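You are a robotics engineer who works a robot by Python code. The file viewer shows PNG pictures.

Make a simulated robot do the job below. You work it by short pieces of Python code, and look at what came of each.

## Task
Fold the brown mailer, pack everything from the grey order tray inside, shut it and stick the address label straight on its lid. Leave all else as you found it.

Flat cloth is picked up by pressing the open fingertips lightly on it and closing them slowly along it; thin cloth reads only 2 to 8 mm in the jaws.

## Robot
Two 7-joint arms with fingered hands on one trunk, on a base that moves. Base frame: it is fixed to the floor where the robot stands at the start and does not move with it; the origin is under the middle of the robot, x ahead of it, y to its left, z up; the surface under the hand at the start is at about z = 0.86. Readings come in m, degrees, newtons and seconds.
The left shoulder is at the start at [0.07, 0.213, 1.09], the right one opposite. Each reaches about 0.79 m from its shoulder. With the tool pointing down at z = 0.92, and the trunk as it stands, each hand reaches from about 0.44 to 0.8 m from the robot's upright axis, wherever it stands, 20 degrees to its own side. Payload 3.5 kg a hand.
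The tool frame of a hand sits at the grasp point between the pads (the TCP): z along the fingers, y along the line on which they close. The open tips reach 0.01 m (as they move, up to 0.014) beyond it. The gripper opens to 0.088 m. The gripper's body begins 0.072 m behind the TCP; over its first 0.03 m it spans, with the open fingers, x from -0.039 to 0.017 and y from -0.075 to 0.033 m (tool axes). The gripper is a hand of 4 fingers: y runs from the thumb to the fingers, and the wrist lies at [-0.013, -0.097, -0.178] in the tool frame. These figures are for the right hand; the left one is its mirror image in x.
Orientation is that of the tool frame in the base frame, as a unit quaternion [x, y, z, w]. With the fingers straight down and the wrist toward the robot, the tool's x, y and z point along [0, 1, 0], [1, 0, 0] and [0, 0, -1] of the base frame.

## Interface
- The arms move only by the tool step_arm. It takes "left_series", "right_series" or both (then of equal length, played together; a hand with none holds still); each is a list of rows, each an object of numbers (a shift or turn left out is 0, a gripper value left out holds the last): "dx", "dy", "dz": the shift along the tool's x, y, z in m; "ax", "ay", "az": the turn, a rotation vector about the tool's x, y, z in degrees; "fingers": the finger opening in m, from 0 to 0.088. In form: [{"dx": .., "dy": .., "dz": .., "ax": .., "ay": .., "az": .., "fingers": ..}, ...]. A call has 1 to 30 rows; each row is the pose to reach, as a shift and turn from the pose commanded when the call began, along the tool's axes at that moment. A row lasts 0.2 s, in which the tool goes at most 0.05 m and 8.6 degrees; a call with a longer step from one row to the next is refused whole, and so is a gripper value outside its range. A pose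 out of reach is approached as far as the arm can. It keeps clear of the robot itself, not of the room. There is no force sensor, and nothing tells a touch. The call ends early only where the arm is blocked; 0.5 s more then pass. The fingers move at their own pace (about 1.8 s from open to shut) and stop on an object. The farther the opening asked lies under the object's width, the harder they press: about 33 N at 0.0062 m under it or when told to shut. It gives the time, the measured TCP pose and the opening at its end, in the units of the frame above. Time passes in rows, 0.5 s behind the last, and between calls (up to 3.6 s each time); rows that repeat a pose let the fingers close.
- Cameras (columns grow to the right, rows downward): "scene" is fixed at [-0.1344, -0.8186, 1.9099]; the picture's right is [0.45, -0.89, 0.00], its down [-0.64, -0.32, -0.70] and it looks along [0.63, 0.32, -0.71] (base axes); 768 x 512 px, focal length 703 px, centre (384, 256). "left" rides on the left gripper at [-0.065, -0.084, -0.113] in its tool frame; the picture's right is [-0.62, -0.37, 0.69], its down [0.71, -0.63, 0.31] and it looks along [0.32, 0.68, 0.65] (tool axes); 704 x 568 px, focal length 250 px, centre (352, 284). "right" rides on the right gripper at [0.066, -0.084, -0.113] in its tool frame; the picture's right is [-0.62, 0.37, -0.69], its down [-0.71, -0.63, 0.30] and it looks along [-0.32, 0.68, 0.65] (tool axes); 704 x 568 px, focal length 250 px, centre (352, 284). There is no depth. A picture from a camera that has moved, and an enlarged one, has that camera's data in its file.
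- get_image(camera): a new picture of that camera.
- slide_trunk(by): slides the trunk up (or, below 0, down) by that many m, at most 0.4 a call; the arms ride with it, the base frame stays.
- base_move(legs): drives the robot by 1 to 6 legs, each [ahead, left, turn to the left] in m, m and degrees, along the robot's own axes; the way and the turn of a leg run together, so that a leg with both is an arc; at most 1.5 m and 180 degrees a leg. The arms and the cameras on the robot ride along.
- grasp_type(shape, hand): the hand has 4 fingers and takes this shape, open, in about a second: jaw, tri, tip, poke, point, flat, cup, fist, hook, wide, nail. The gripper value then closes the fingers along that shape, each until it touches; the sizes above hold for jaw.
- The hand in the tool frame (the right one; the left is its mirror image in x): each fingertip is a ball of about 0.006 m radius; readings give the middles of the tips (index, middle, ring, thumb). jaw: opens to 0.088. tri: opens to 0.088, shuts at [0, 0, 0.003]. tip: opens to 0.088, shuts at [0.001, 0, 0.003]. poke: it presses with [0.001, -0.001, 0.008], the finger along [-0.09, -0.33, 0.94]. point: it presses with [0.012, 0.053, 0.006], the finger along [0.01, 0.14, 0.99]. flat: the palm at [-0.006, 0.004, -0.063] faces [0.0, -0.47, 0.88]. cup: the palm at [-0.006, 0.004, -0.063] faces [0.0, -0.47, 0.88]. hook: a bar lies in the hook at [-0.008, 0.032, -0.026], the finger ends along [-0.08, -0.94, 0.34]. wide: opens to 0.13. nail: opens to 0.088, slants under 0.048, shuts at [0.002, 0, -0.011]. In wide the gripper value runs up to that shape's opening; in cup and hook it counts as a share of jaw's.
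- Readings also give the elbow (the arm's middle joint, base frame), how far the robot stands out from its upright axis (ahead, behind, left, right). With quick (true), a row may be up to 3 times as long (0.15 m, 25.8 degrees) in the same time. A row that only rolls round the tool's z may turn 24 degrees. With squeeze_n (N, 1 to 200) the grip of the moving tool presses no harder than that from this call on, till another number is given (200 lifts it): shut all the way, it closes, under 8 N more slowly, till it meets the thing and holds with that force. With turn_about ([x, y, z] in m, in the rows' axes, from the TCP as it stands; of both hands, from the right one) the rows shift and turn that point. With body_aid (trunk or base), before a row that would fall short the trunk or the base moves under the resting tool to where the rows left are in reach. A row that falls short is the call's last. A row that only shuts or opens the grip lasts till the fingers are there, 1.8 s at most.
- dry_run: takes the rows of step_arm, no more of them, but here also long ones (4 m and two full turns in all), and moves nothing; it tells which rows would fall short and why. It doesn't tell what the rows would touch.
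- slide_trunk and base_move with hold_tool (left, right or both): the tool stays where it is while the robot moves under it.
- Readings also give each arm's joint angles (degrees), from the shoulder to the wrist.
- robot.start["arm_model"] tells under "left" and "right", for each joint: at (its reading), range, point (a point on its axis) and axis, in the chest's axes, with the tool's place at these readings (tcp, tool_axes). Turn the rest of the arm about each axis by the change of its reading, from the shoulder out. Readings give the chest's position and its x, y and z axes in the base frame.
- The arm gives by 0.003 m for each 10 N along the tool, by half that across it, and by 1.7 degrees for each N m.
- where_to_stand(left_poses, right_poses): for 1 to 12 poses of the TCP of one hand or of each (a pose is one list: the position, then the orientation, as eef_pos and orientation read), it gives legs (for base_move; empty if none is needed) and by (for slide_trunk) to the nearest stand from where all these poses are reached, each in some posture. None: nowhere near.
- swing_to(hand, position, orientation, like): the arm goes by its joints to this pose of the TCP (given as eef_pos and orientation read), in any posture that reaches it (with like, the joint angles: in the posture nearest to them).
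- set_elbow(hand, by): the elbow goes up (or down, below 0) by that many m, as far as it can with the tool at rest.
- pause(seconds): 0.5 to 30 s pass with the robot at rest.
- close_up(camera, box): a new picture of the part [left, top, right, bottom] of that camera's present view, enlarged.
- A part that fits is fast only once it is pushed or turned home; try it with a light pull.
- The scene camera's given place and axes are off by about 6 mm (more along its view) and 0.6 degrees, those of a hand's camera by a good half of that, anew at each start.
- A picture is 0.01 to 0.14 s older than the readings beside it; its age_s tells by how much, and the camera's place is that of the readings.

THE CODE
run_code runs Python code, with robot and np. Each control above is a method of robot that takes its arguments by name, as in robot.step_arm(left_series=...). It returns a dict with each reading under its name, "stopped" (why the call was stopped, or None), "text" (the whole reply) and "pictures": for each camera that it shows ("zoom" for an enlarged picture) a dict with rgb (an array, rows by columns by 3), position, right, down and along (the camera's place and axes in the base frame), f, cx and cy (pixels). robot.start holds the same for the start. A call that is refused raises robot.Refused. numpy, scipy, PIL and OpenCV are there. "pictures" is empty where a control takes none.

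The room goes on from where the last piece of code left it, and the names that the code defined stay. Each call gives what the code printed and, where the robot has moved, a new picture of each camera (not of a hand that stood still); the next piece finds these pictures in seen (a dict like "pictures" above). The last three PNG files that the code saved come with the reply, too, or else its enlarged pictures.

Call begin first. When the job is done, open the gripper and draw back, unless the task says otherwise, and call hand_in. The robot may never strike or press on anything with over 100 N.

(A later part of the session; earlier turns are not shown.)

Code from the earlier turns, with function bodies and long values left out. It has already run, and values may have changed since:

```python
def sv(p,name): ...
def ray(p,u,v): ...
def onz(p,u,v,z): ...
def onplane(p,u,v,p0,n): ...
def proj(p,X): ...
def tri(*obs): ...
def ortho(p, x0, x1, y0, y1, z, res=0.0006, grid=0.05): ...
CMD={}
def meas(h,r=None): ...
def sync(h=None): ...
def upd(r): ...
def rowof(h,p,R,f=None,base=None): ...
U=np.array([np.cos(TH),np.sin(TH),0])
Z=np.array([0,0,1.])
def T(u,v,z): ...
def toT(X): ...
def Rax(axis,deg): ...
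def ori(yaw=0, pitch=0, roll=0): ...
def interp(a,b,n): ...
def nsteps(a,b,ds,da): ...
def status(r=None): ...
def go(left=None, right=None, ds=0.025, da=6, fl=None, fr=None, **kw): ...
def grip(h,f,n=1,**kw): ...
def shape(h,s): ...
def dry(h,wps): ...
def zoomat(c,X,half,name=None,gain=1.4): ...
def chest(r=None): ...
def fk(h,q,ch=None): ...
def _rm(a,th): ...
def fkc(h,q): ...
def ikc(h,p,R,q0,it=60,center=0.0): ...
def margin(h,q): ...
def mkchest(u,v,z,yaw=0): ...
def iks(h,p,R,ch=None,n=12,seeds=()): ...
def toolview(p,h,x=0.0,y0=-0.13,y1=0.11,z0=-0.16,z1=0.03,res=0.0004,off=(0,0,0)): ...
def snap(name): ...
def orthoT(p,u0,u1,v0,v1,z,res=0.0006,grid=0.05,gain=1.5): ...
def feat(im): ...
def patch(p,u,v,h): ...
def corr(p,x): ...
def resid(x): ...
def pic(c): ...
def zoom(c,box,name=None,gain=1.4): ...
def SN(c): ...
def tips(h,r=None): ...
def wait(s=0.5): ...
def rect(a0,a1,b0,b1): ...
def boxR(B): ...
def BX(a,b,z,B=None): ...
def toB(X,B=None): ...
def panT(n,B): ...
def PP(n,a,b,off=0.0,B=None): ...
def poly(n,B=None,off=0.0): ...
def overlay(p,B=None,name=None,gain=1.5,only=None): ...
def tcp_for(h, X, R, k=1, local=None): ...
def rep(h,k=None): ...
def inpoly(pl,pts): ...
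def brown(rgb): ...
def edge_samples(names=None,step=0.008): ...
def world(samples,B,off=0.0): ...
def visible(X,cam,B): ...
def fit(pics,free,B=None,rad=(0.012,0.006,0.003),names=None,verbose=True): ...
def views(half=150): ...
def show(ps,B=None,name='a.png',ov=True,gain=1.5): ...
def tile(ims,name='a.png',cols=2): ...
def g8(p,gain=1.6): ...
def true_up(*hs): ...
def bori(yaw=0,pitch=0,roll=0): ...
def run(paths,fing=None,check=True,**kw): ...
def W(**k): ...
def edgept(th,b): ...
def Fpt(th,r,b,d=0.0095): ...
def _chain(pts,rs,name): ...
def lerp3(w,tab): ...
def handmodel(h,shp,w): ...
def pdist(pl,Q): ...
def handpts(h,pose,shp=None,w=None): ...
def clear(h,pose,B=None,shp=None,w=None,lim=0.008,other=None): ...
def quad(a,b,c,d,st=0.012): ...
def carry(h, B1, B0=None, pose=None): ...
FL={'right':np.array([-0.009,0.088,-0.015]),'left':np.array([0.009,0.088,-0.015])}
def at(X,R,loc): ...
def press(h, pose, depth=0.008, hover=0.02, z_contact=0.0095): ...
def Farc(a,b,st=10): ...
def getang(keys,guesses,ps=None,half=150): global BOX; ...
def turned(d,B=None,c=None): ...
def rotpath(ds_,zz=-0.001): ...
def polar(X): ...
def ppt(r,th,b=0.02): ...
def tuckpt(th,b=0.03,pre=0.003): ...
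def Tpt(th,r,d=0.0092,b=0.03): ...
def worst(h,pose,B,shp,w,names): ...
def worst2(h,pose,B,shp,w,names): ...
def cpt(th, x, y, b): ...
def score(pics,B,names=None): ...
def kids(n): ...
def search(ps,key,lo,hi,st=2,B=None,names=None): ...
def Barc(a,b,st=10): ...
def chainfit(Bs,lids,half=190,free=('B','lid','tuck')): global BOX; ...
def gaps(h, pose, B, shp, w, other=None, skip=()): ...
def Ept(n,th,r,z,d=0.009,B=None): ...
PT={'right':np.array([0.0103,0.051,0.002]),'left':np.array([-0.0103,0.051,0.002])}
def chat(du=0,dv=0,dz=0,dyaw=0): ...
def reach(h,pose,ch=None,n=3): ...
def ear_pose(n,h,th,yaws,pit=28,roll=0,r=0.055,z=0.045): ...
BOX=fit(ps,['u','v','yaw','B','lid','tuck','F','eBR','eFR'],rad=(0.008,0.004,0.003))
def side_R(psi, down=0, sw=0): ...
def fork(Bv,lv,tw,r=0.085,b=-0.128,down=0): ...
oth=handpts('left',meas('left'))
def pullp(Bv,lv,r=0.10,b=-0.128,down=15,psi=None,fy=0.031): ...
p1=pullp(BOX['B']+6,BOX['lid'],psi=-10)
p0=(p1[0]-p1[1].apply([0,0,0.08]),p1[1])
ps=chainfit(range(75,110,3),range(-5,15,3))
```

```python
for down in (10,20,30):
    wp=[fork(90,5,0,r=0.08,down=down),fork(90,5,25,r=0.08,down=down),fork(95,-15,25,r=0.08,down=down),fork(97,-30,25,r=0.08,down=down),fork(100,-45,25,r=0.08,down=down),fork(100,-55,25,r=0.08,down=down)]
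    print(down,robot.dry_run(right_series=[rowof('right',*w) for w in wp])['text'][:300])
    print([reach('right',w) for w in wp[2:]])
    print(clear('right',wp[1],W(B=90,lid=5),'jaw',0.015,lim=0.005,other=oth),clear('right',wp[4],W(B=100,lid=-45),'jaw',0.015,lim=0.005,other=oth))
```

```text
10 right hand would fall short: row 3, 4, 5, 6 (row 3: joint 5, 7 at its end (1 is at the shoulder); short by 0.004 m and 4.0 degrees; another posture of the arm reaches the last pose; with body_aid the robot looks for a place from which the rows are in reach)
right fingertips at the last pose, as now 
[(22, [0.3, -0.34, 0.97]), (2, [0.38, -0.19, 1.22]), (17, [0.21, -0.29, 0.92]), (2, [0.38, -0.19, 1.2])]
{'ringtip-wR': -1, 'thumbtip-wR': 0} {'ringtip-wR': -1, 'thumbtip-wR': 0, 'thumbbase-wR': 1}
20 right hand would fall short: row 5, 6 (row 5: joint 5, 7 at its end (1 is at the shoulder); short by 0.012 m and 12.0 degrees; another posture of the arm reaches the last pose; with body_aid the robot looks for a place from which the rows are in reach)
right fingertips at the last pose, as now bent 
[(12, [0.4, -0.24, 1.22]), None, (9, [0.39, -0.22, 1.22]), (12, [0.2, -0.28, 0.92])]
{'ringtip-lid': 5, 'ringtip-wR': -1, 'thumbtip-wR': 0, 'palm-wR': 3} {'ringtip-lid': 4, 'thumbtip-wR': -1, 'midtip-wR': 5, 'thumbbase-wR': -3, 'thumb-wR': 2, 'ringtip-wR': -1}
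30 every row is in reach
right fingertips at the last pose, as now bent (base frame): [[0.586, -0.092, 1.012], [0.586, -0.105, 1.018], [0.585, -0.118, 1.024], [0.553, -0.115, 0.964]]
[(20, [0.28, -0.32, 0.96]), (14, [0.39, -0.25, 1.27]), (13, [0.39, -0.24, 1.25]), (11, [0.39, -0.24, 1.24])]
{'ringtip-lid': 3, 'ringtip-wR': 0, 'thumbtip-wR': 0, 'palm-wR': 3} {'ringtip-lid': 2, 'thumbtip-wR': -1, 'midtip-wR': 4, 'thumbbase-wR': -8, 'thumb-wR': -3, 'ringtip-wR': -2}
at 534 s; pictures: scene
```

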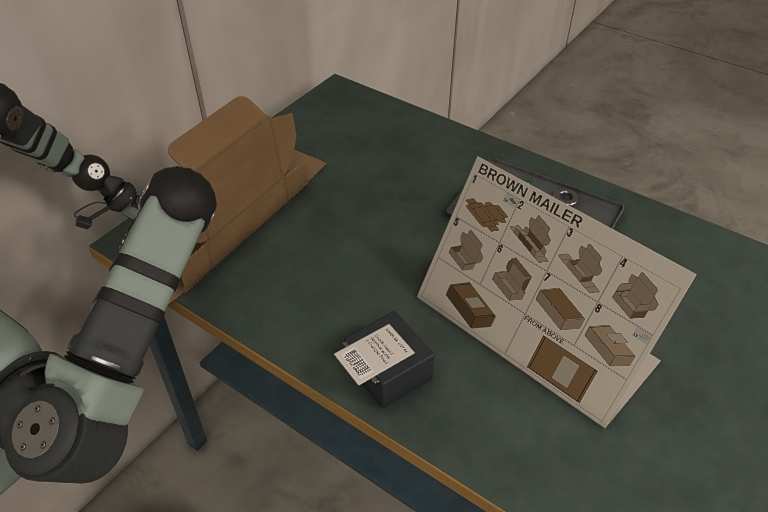

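```python
FK=dict(r=0.072,down=29,b=-0.130)
go(right=fork(90,5,10,**FK),ds=0.012); true_up('right'); grip('right',0.015)
go(right=[fork(90,5,25,**FK),fork(92,-10,25,**FK),fork(95,-25,25,**FK)],ds=0.008,da=4); wait(); rep('right')
ps=chainfit(range(70,110,3),range(-35,10,3)); show(ps)
```

```text
r cmd [0.5718 0.0043 0.9974] err [-1.6  0.2  0.2] idx [0.5745 0.0164 0.9997] mid [0.5791 0.0062 1.0092] thumb [ 0.5682 -0.0057  0.9899] w 0.0133
{'B': 84.7, 'lid': -3.2, 'tuck': 55.0} n 869 med mm 0.90
at 542 s; pictures: scene, right, left, a.png
```

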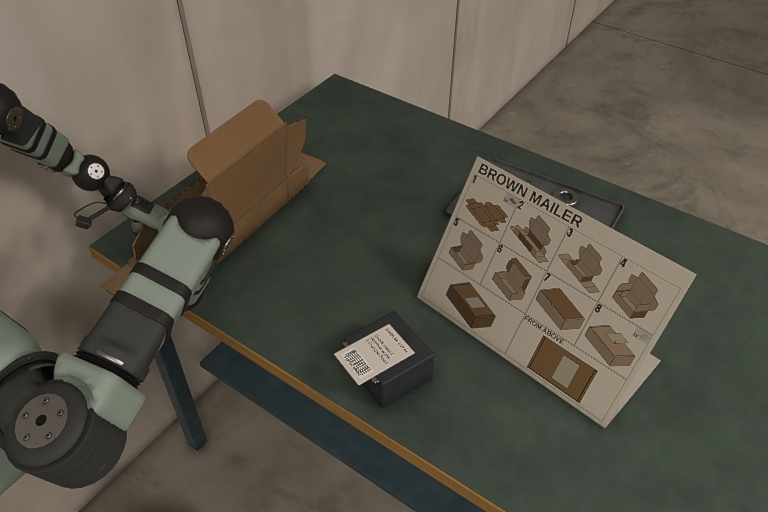

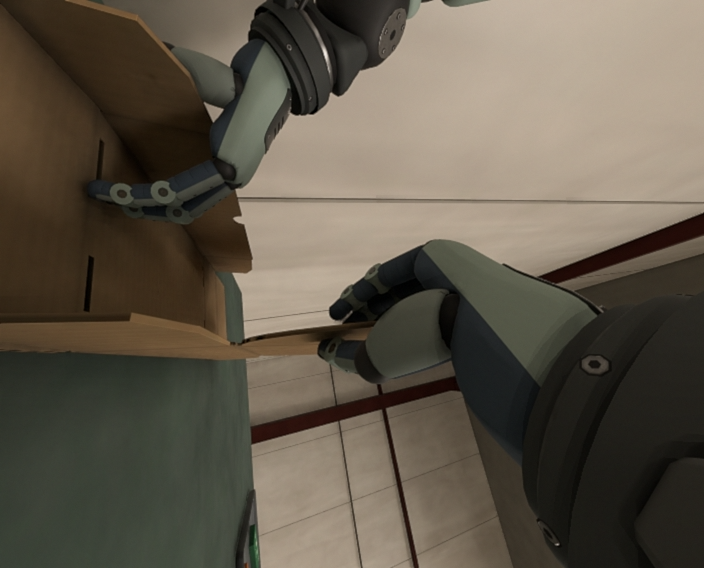

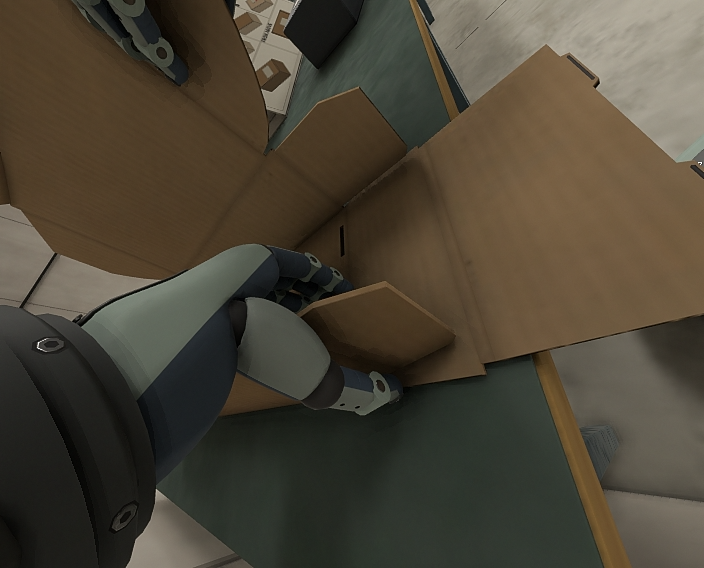

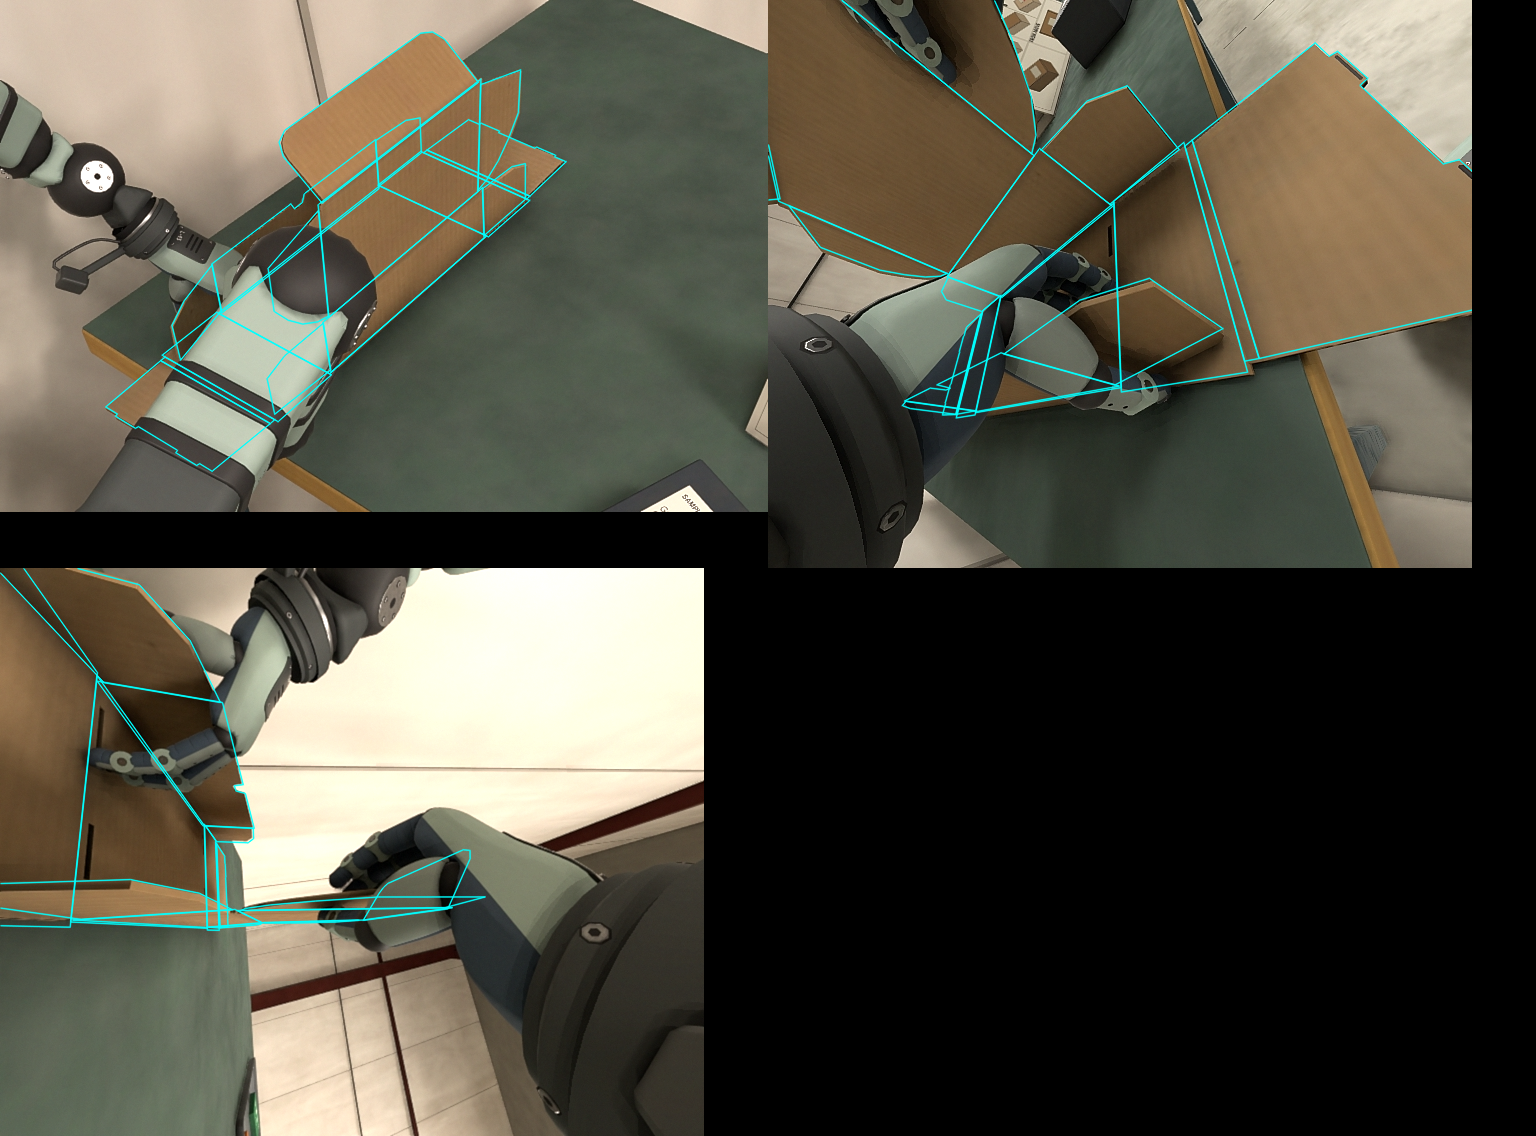

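```python
grip('right',0.009)
go(right=[fork(100,-38,25,**FK),fork(105,-50,25,**FK)],ds=0.008,da=4); wait(); rep('right')
ps=chainfit(range(70,115,3),range(-50,10,3)); show(ps)
```

```text
r cmd [0.573  0.0024 0.9885] err [-1.6  0.   1.5] idx [0.574  0.0091 0.9928] mid [ 0.5808 -0.0003  1.0004] thumb [ 0.5686 -0.0074  0.9845] w 0.0112
{'B': 85.9, 'lid': -12.4, 'tuck': 53.6} n 1007 med mm 1.05
at 545 s; pictures: scene, right, a.png
```

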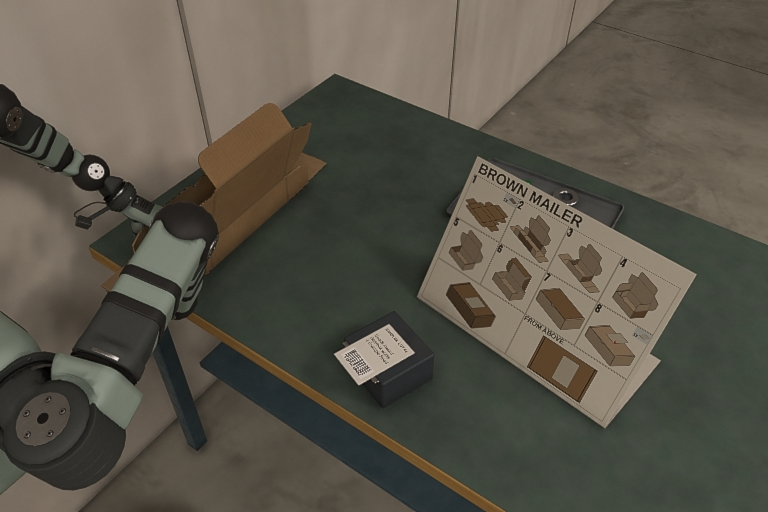

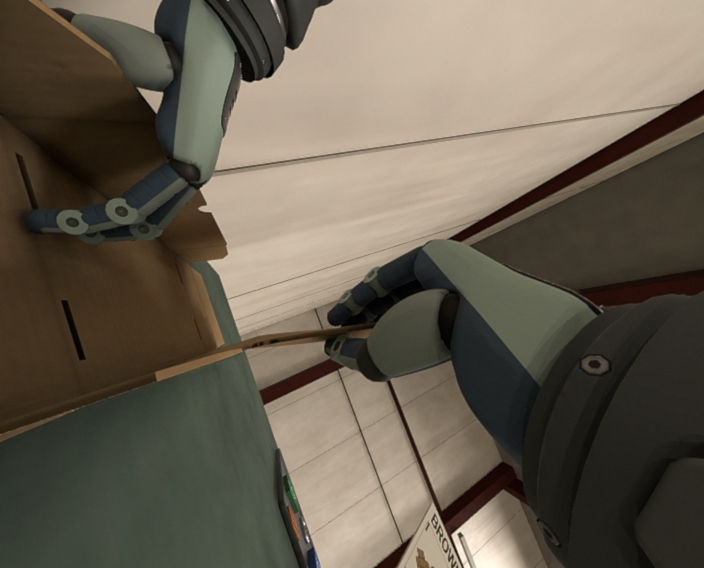

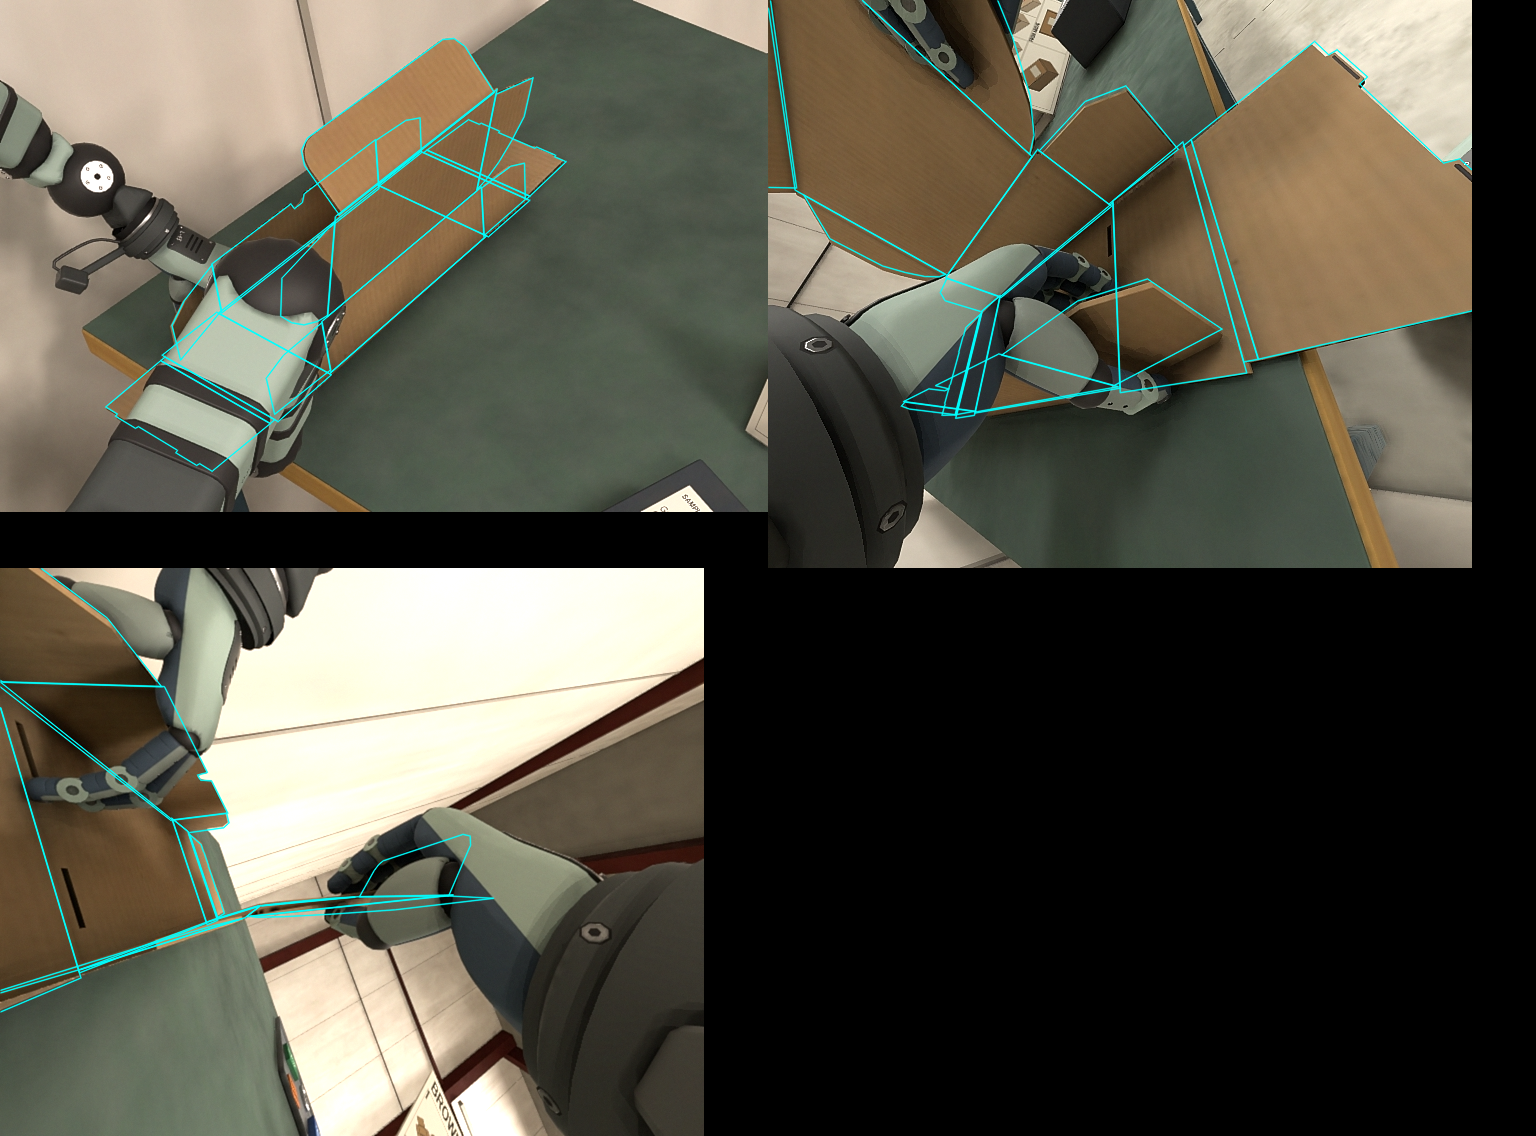

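```python
grip('right',0.003); wait()
ps=chainfit(range(70,115,3),range(-50,10,3))
grip('right',0.03)
go(right=[fork(90,-10,15,**FK),fork(88,0,0,**FK)],ds=0.01); grip('right',0.05)
go(right=(CMD['right'][0]-CMD['right'][1].apply([0,0,0.085]),None)); wait()
ps=chainfit(range(75,105,3),range(-20,10,3)); BOX=fit(ps,['u','v','yaw','B','lid','wR','eBR'],rad=(0.004,0.003)); show(ps)
```

```text
{'B': 86.4, 'lid': -16.0, 'tuck': 54.8} n 984 med mm 1.05
{'B': 87.3, 'lid': -3.9, 'tuck': 54.9} n 840 med mm 1.20
{'u': 0.705, 'v': 0.0984, 'yaw': -87.1, 'B': 87.6, 'lid': -4.7, 'wR': 1.0, 'eBR': 3.8} n 905 med mm 0.96
at 554 s; pictures: scene, right, a.png
```

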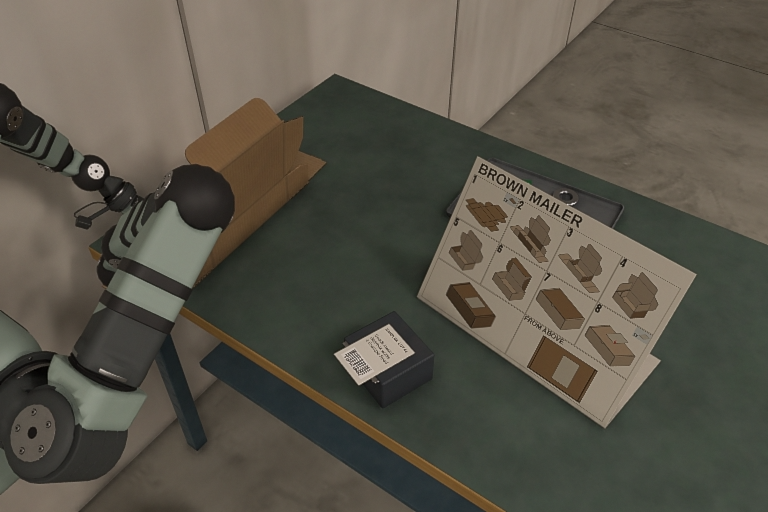

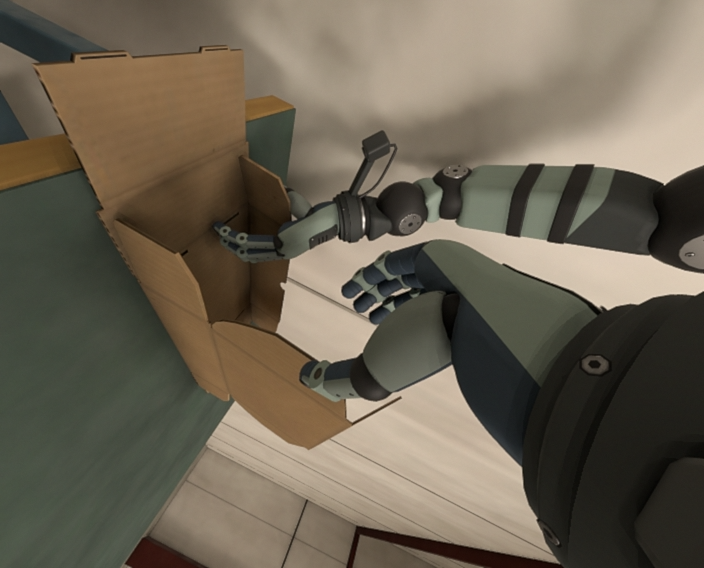

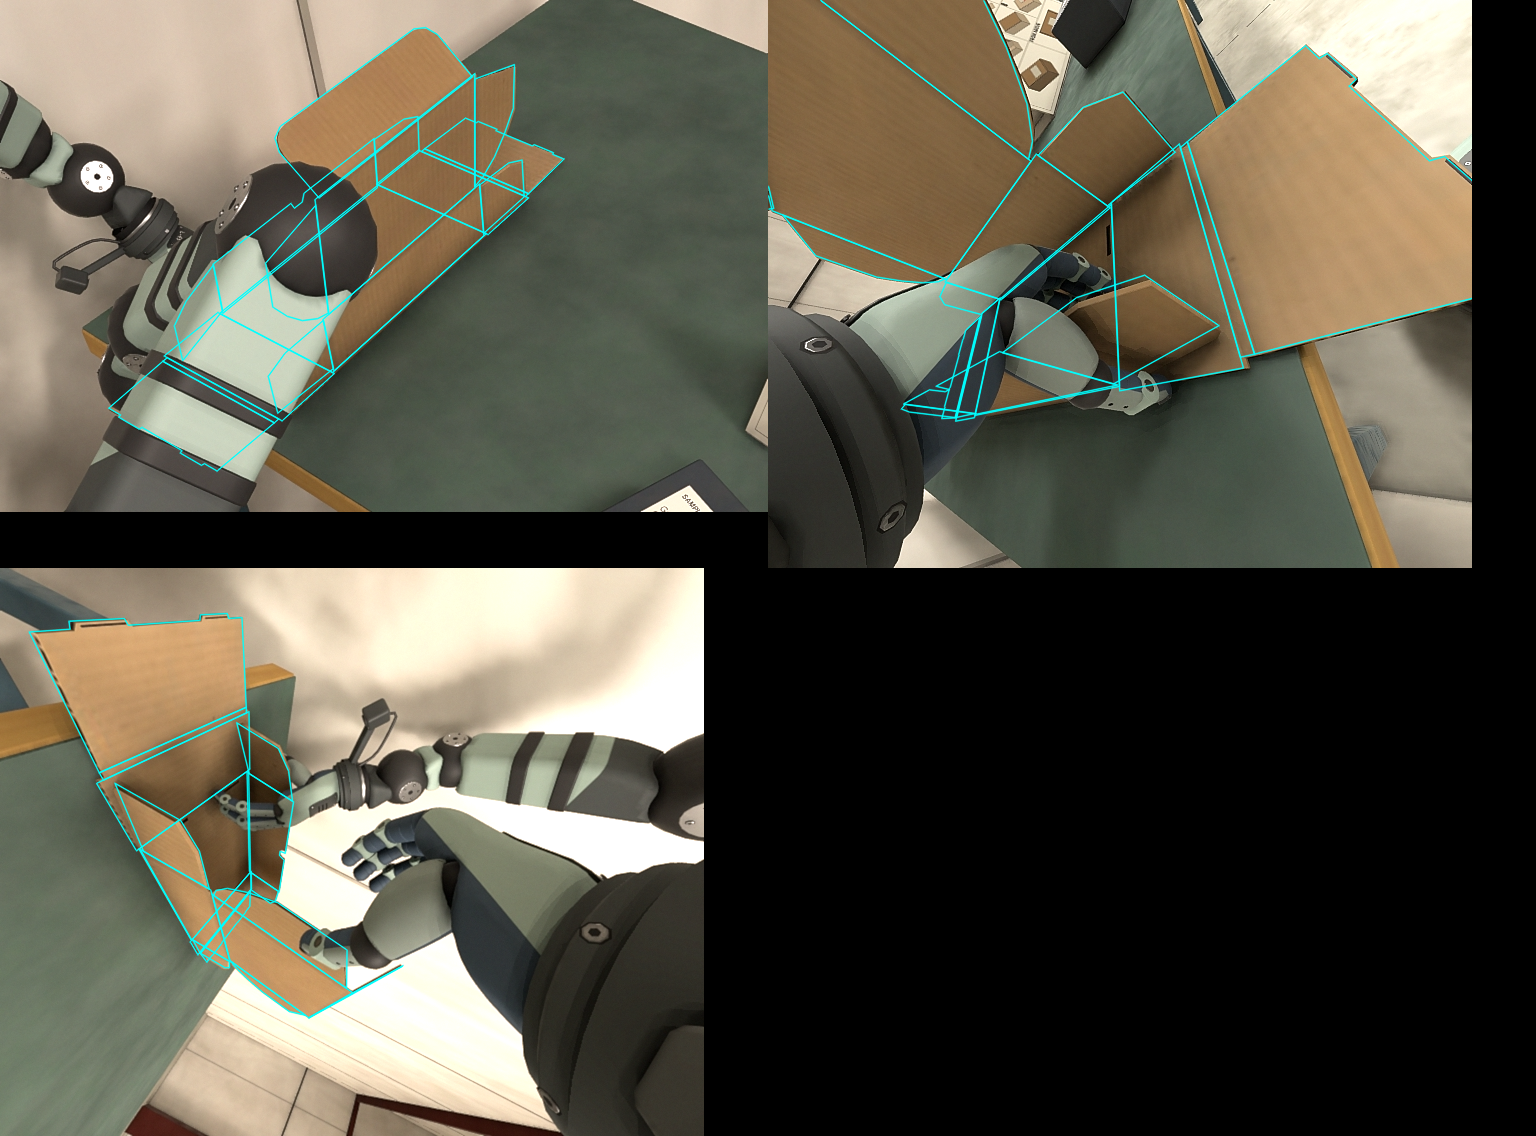

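```python
oth=handpts('left',meas('left'))
def ear_pose(n,h,th,yaws,pit=20,roll=0,r=0.064,z=None,shp='point'):
    yaw=np.interp(th,[y[0] for y in yaws],[y[1] for y in yaws])
    if z is None: z=np.interp(th,[0,70,135],[0.011,0.016,0.017])
    return at(Ept(n,th,r,z),bori(yaw,pit,roll),PT[h] if shp=='point' else FL[h])
for pit in (12,18,24):
  for EB in ([(-15,150),(45,122),(90,98),(135,80)],[(-15,135),(45,110),(90,90),(135,75)]):
    print(pit,[gaps('right',ear_pose('eBR','right',th,EB,pit),W(eBR=max(th,0)),'point',0,other=oth,skip=('idxtip-eBR','idxtip-SR','idxtip-base','idxtip-table','idxtip-spR','idxtip-IR')) for th in (0,20,45,70,90,110,125,135)])
```

```text
12 [(6, 'idx-eBR'), (7, 'idx-eBR'), (7, 'idx-eBR'), (8, 'idx-eBR'), (8, 'idx-eBR'), (7, 'idx-eBR'), (1, 'cam-HAND'), (-3, 'cam-HAND')]
12 [(4, 'idx-eBR'), (6, 'idx-eBR'), (7, 'idx-eBR'), (8, 'idx-eBR'), (8, 'idx-eBR'), (-2, 'cam-HAND'), (-13, 'cam-HAND'), (-11, 'cam-HAND')]
18 [(7, 'idx-eBR'), (8, 'idx-eBR'), (9, 'idx-eBR'), (9, 'idx-eBR'), (9, 'idx-eBR'), (9, 'idx-eBR'), (8, 'idx-eBR'), (4, 'cam-HAND')]
18 [(5, 'idx-eBR'), (7, 'idx-eBR'), (8, 'idx-eBR'), (9, 'idx-eBR'), (9, 'idx-eBR'), (9, 'idx-eBR'), (-4, 'cam-HAND'), (-5, 'cam-HAND')]
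24 [(8, 'idx-eBR'), (9, 'idx-eBR'), (10, 'idx-eBR'), (10, 'idx-eBR'), (10, 'idx-eBR'), (10, 'idx-eBR'), (9, 'idx-eBR'), (8, 'idx-eBR')]
24 [(6, 'idx-eBR'), (8, 'idx-eBR'), (9, 'idx-eBR'), (10, 'idx-eBR'), (10, 'idx-eBR'), (10, 'idx-eBR'), (6, 'thumb-HAND'), (8, 'thumb-HAND')]
at 554 s; pictures: none, as the robot has not moved
```

```python
EB=[(-15,150),(45,122),(90,98),(135,81)]
EP=lambda th: ear_pose('eBR','right',th,EB,22)
go(right=(CMD['right'][0]+boxR(BOX).apply([0.09,-0.03,0]),None))
shape('right','point'); sync('right')
pa=EP(-25); pa=(pa[0]+Z*0.04,pa[1])
print([gaps('right',q,BOX,'point',0,other=oth) for q in interp(CMD['right'],pa,6)])
go(right=pa); true_up('right'); go(right=EP(-20),ds=0.012); wait(); rep('right')
go(right=[EP(th) for th in range(-5,46,10)],ds=0.008); wait(); rep('right')
def look(keys,rng=None,half=170,extra=('u','v','yaw')):
    global BOX
    ps=views(half)
    for k,(lo,hi) in (rng or {}).items(): BOX[k]=search(ps,k,lo,hi,3)[0]
    BOX=fit(ps,list(extra)+list(keys),rad=(0.008,0.004,0.003)); show(ps); return ps
ps=look(['B','lid','eBR'],{'eBR':(0,60)})
```

```text
[(30, ''), (30, ''), (30, ''), (30, ''), (30, 'idxtip-eBR'), (28, 'idxtip-eBR')]
r cmd [ 0.518  -0.0662  0.8542] err [-1.1  0.7  1.1] idx [ 0.5284 -0.0168  0.8748] mid [ 0.5132 -0.0895  0.8976] thumb [ 0.5114 -0.0456  0.8864] w 0.0
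r cmd [0.5005 0.0143 0.8603] err [ 0.1 -0.9  1.4] idx [0.5339 0.0507 0.8813] mid [ 0.4864 -0.0062  0.904 ] thumb [0.5051 0.0336 0.8928] w 0.0
{'u': 0.7059, 'v': 0.097, 'yaw': -87.2, 'B': 94.7, 'lid': -12.6, 'eBR': 43.9} n 595 med mm 0.98
at 567 s; pictures: scene, right, a.png
```

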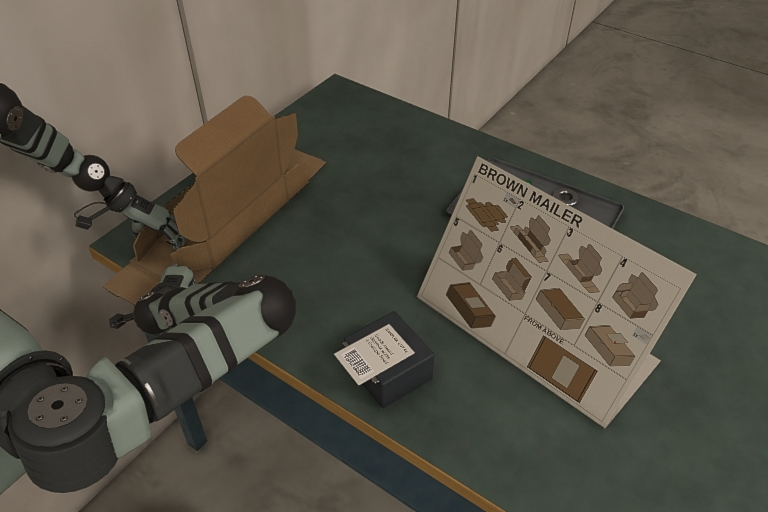

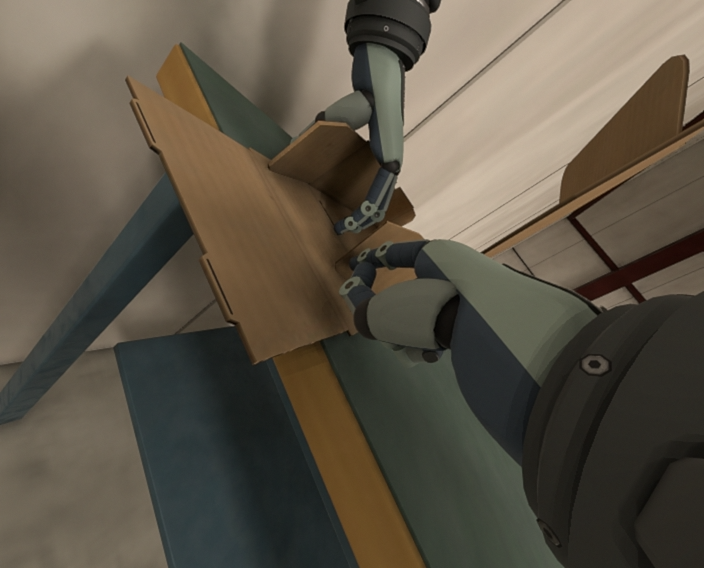

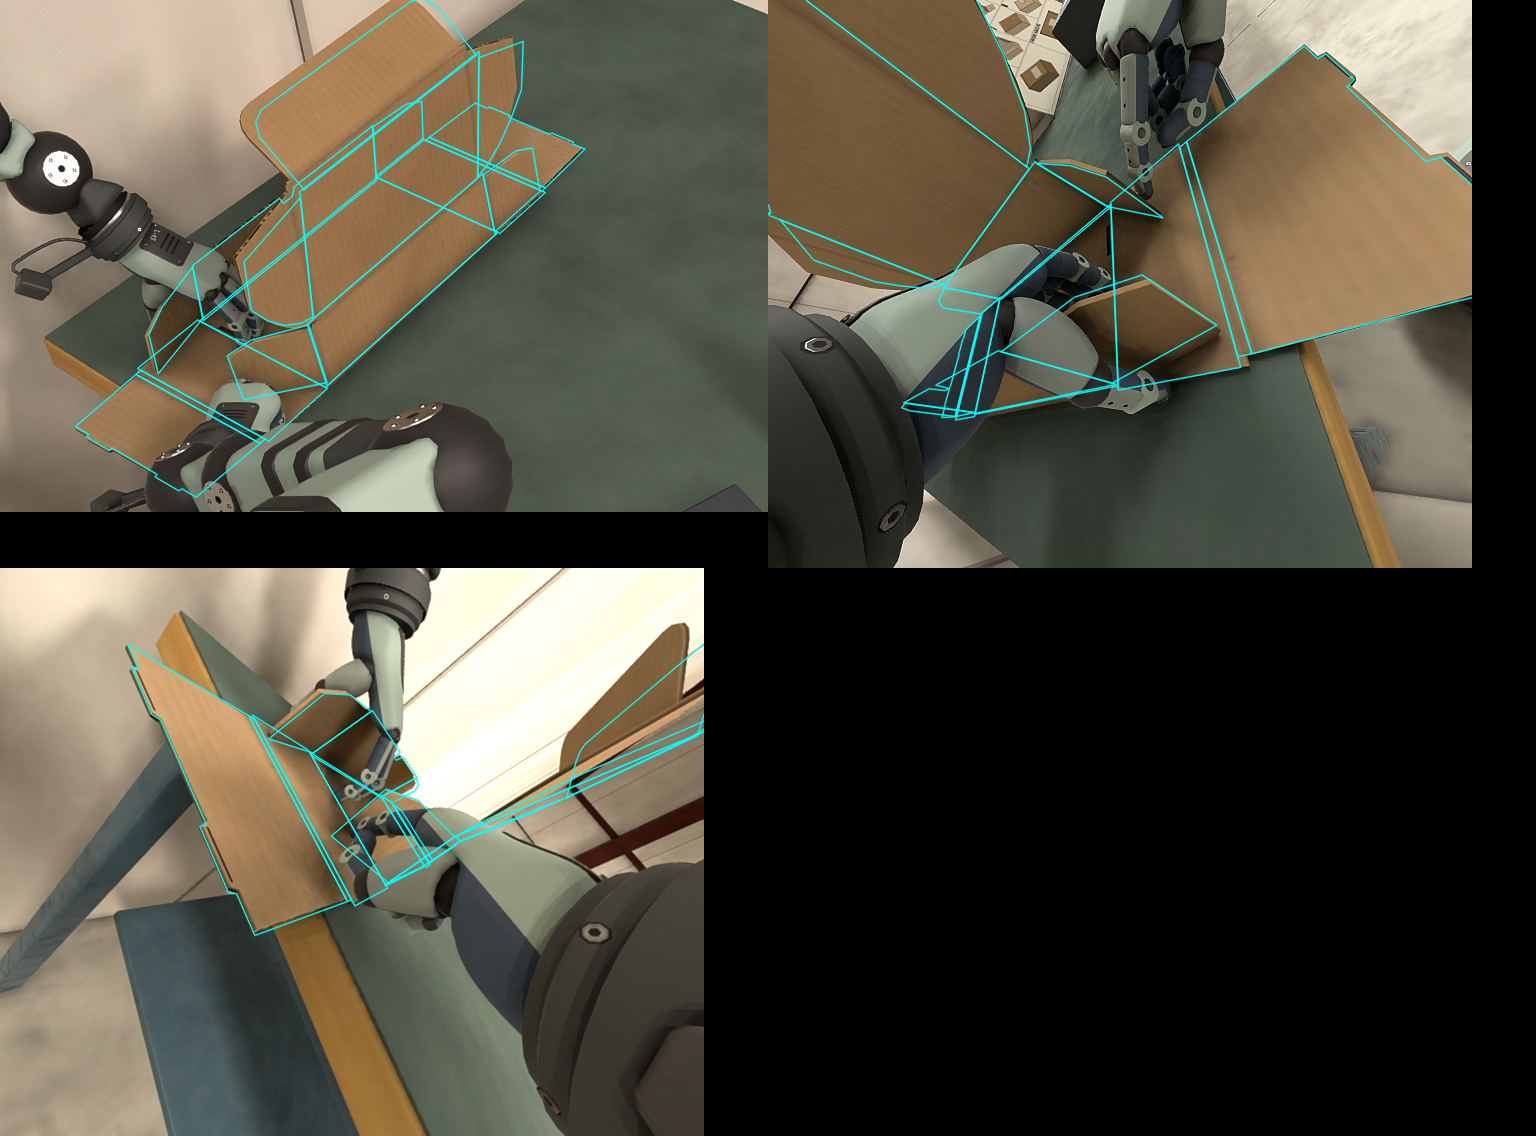

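```python
BOX.update(B=91,lid=-4.5)
go(right=[EP(th) for th in range(55,101,9)],ds=0.008); wait(); rep('right')
ps=look(['B','lid','eBR'],{'eBR':(60,120)})
```

```text
r cmd [0.5413 0.0614 0.8598] err [-0.5 -0.   1. ] idx [0.5867 0.0787 0.8794] mid [0.5192 0.051  0.9032] thumb [0.5543 0.0773 0.8918] w 0.0808
{'u': 0.7055, 'v': 0.099, 'yaw': -86.7, 'B': 90.9, 'lid': -1.8, 'eBR': 91.5} n 820 med mm 1.20
at 570 s; pictures: scene, right, a.png
```

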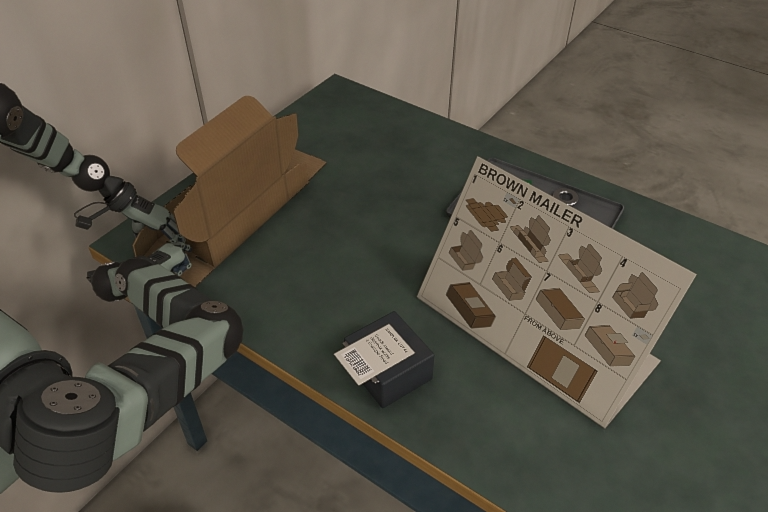

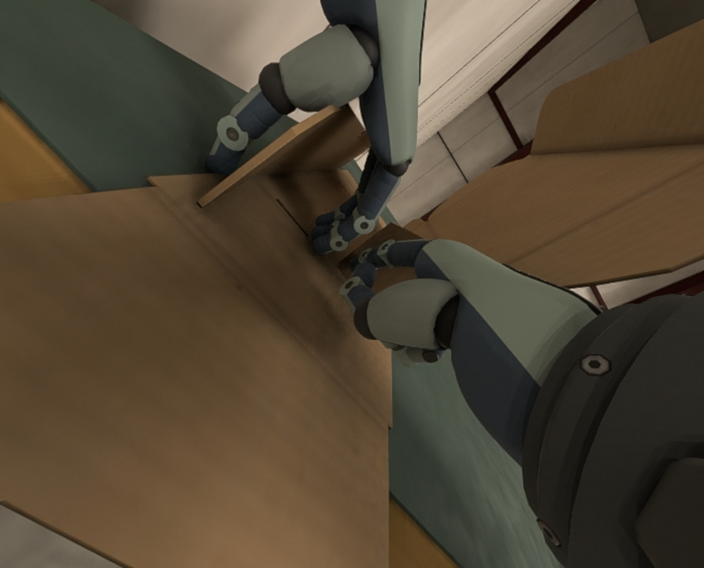

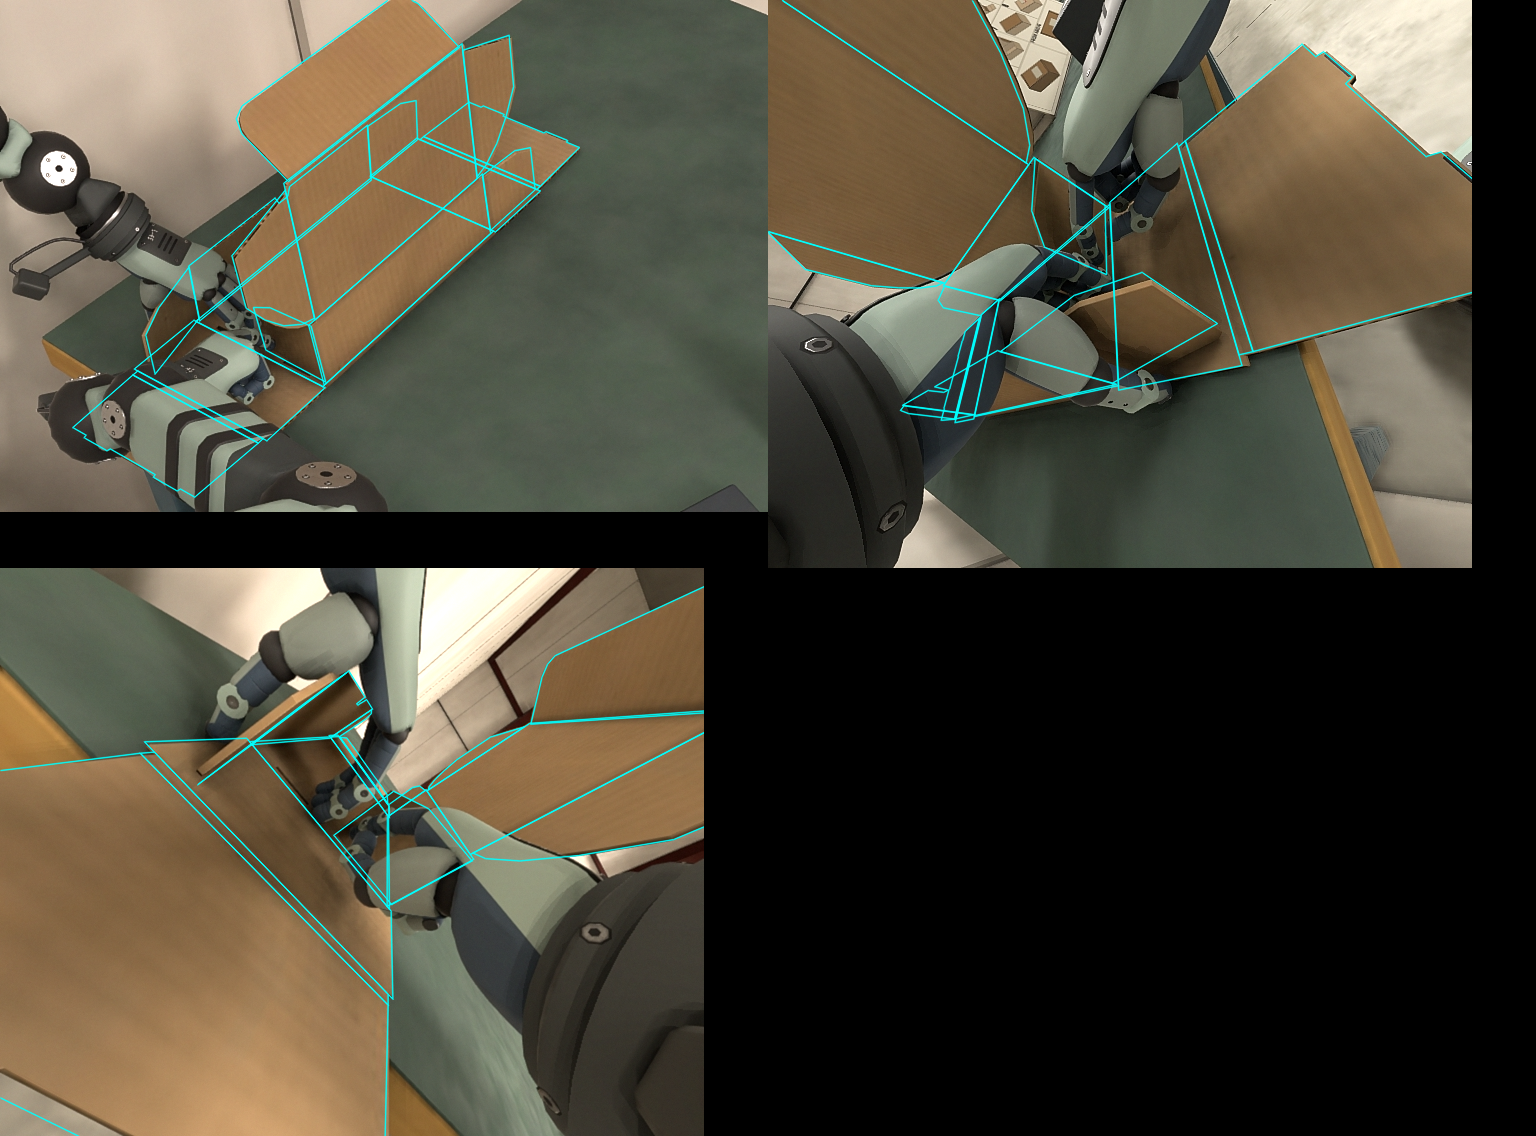

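```python
oth=handpts('left',meas('left'))
print([gaps('right',EP(th),W(eBR=th),'point',0,other=oth,skip=('idxtip-eBR','idxtip-SR','idxtip-base','idxtip-table')) for th in (110,120,130)])
go(right=[EP(th) for th in (108,116,123,130)],ds=0.006); wait(); rep('right')
p130=views(100)
go(right=[EP(th) for th in (120,105,90,75,62)],ds=0.01)
go(right=(CMD['right'][0]+boxR(BOX).apply([0.02,-0.06,0.07]),None)); wait()
ps=look(['B','lid','eBR'],{'eBR':(60,120)})
show([p130[0],p130[1]],W(eBR=130),name='b.png')
```

```text
[(9, 'idx-eBR'), (9, 'idx-eBR'), (8, 'idx-eBR')]
r cmd [0.5712 0.0627 0.8606] err [0.3 0.2 2. ] idx [0.6205 0.0707 0.8815] mid [0.548  0.0569 0.9049] thumb [0.5875 0.076  0.8936] w 0.0808
{'u': 0.7051, 'v': 0.0968, 'yaw': -86.8, 'B': 92.6, 'lid': -3.9, 'eBR': 88.4} n 1013 med mm 1.00
at 578 s; pictures: scene, right, a.png, b.png
```

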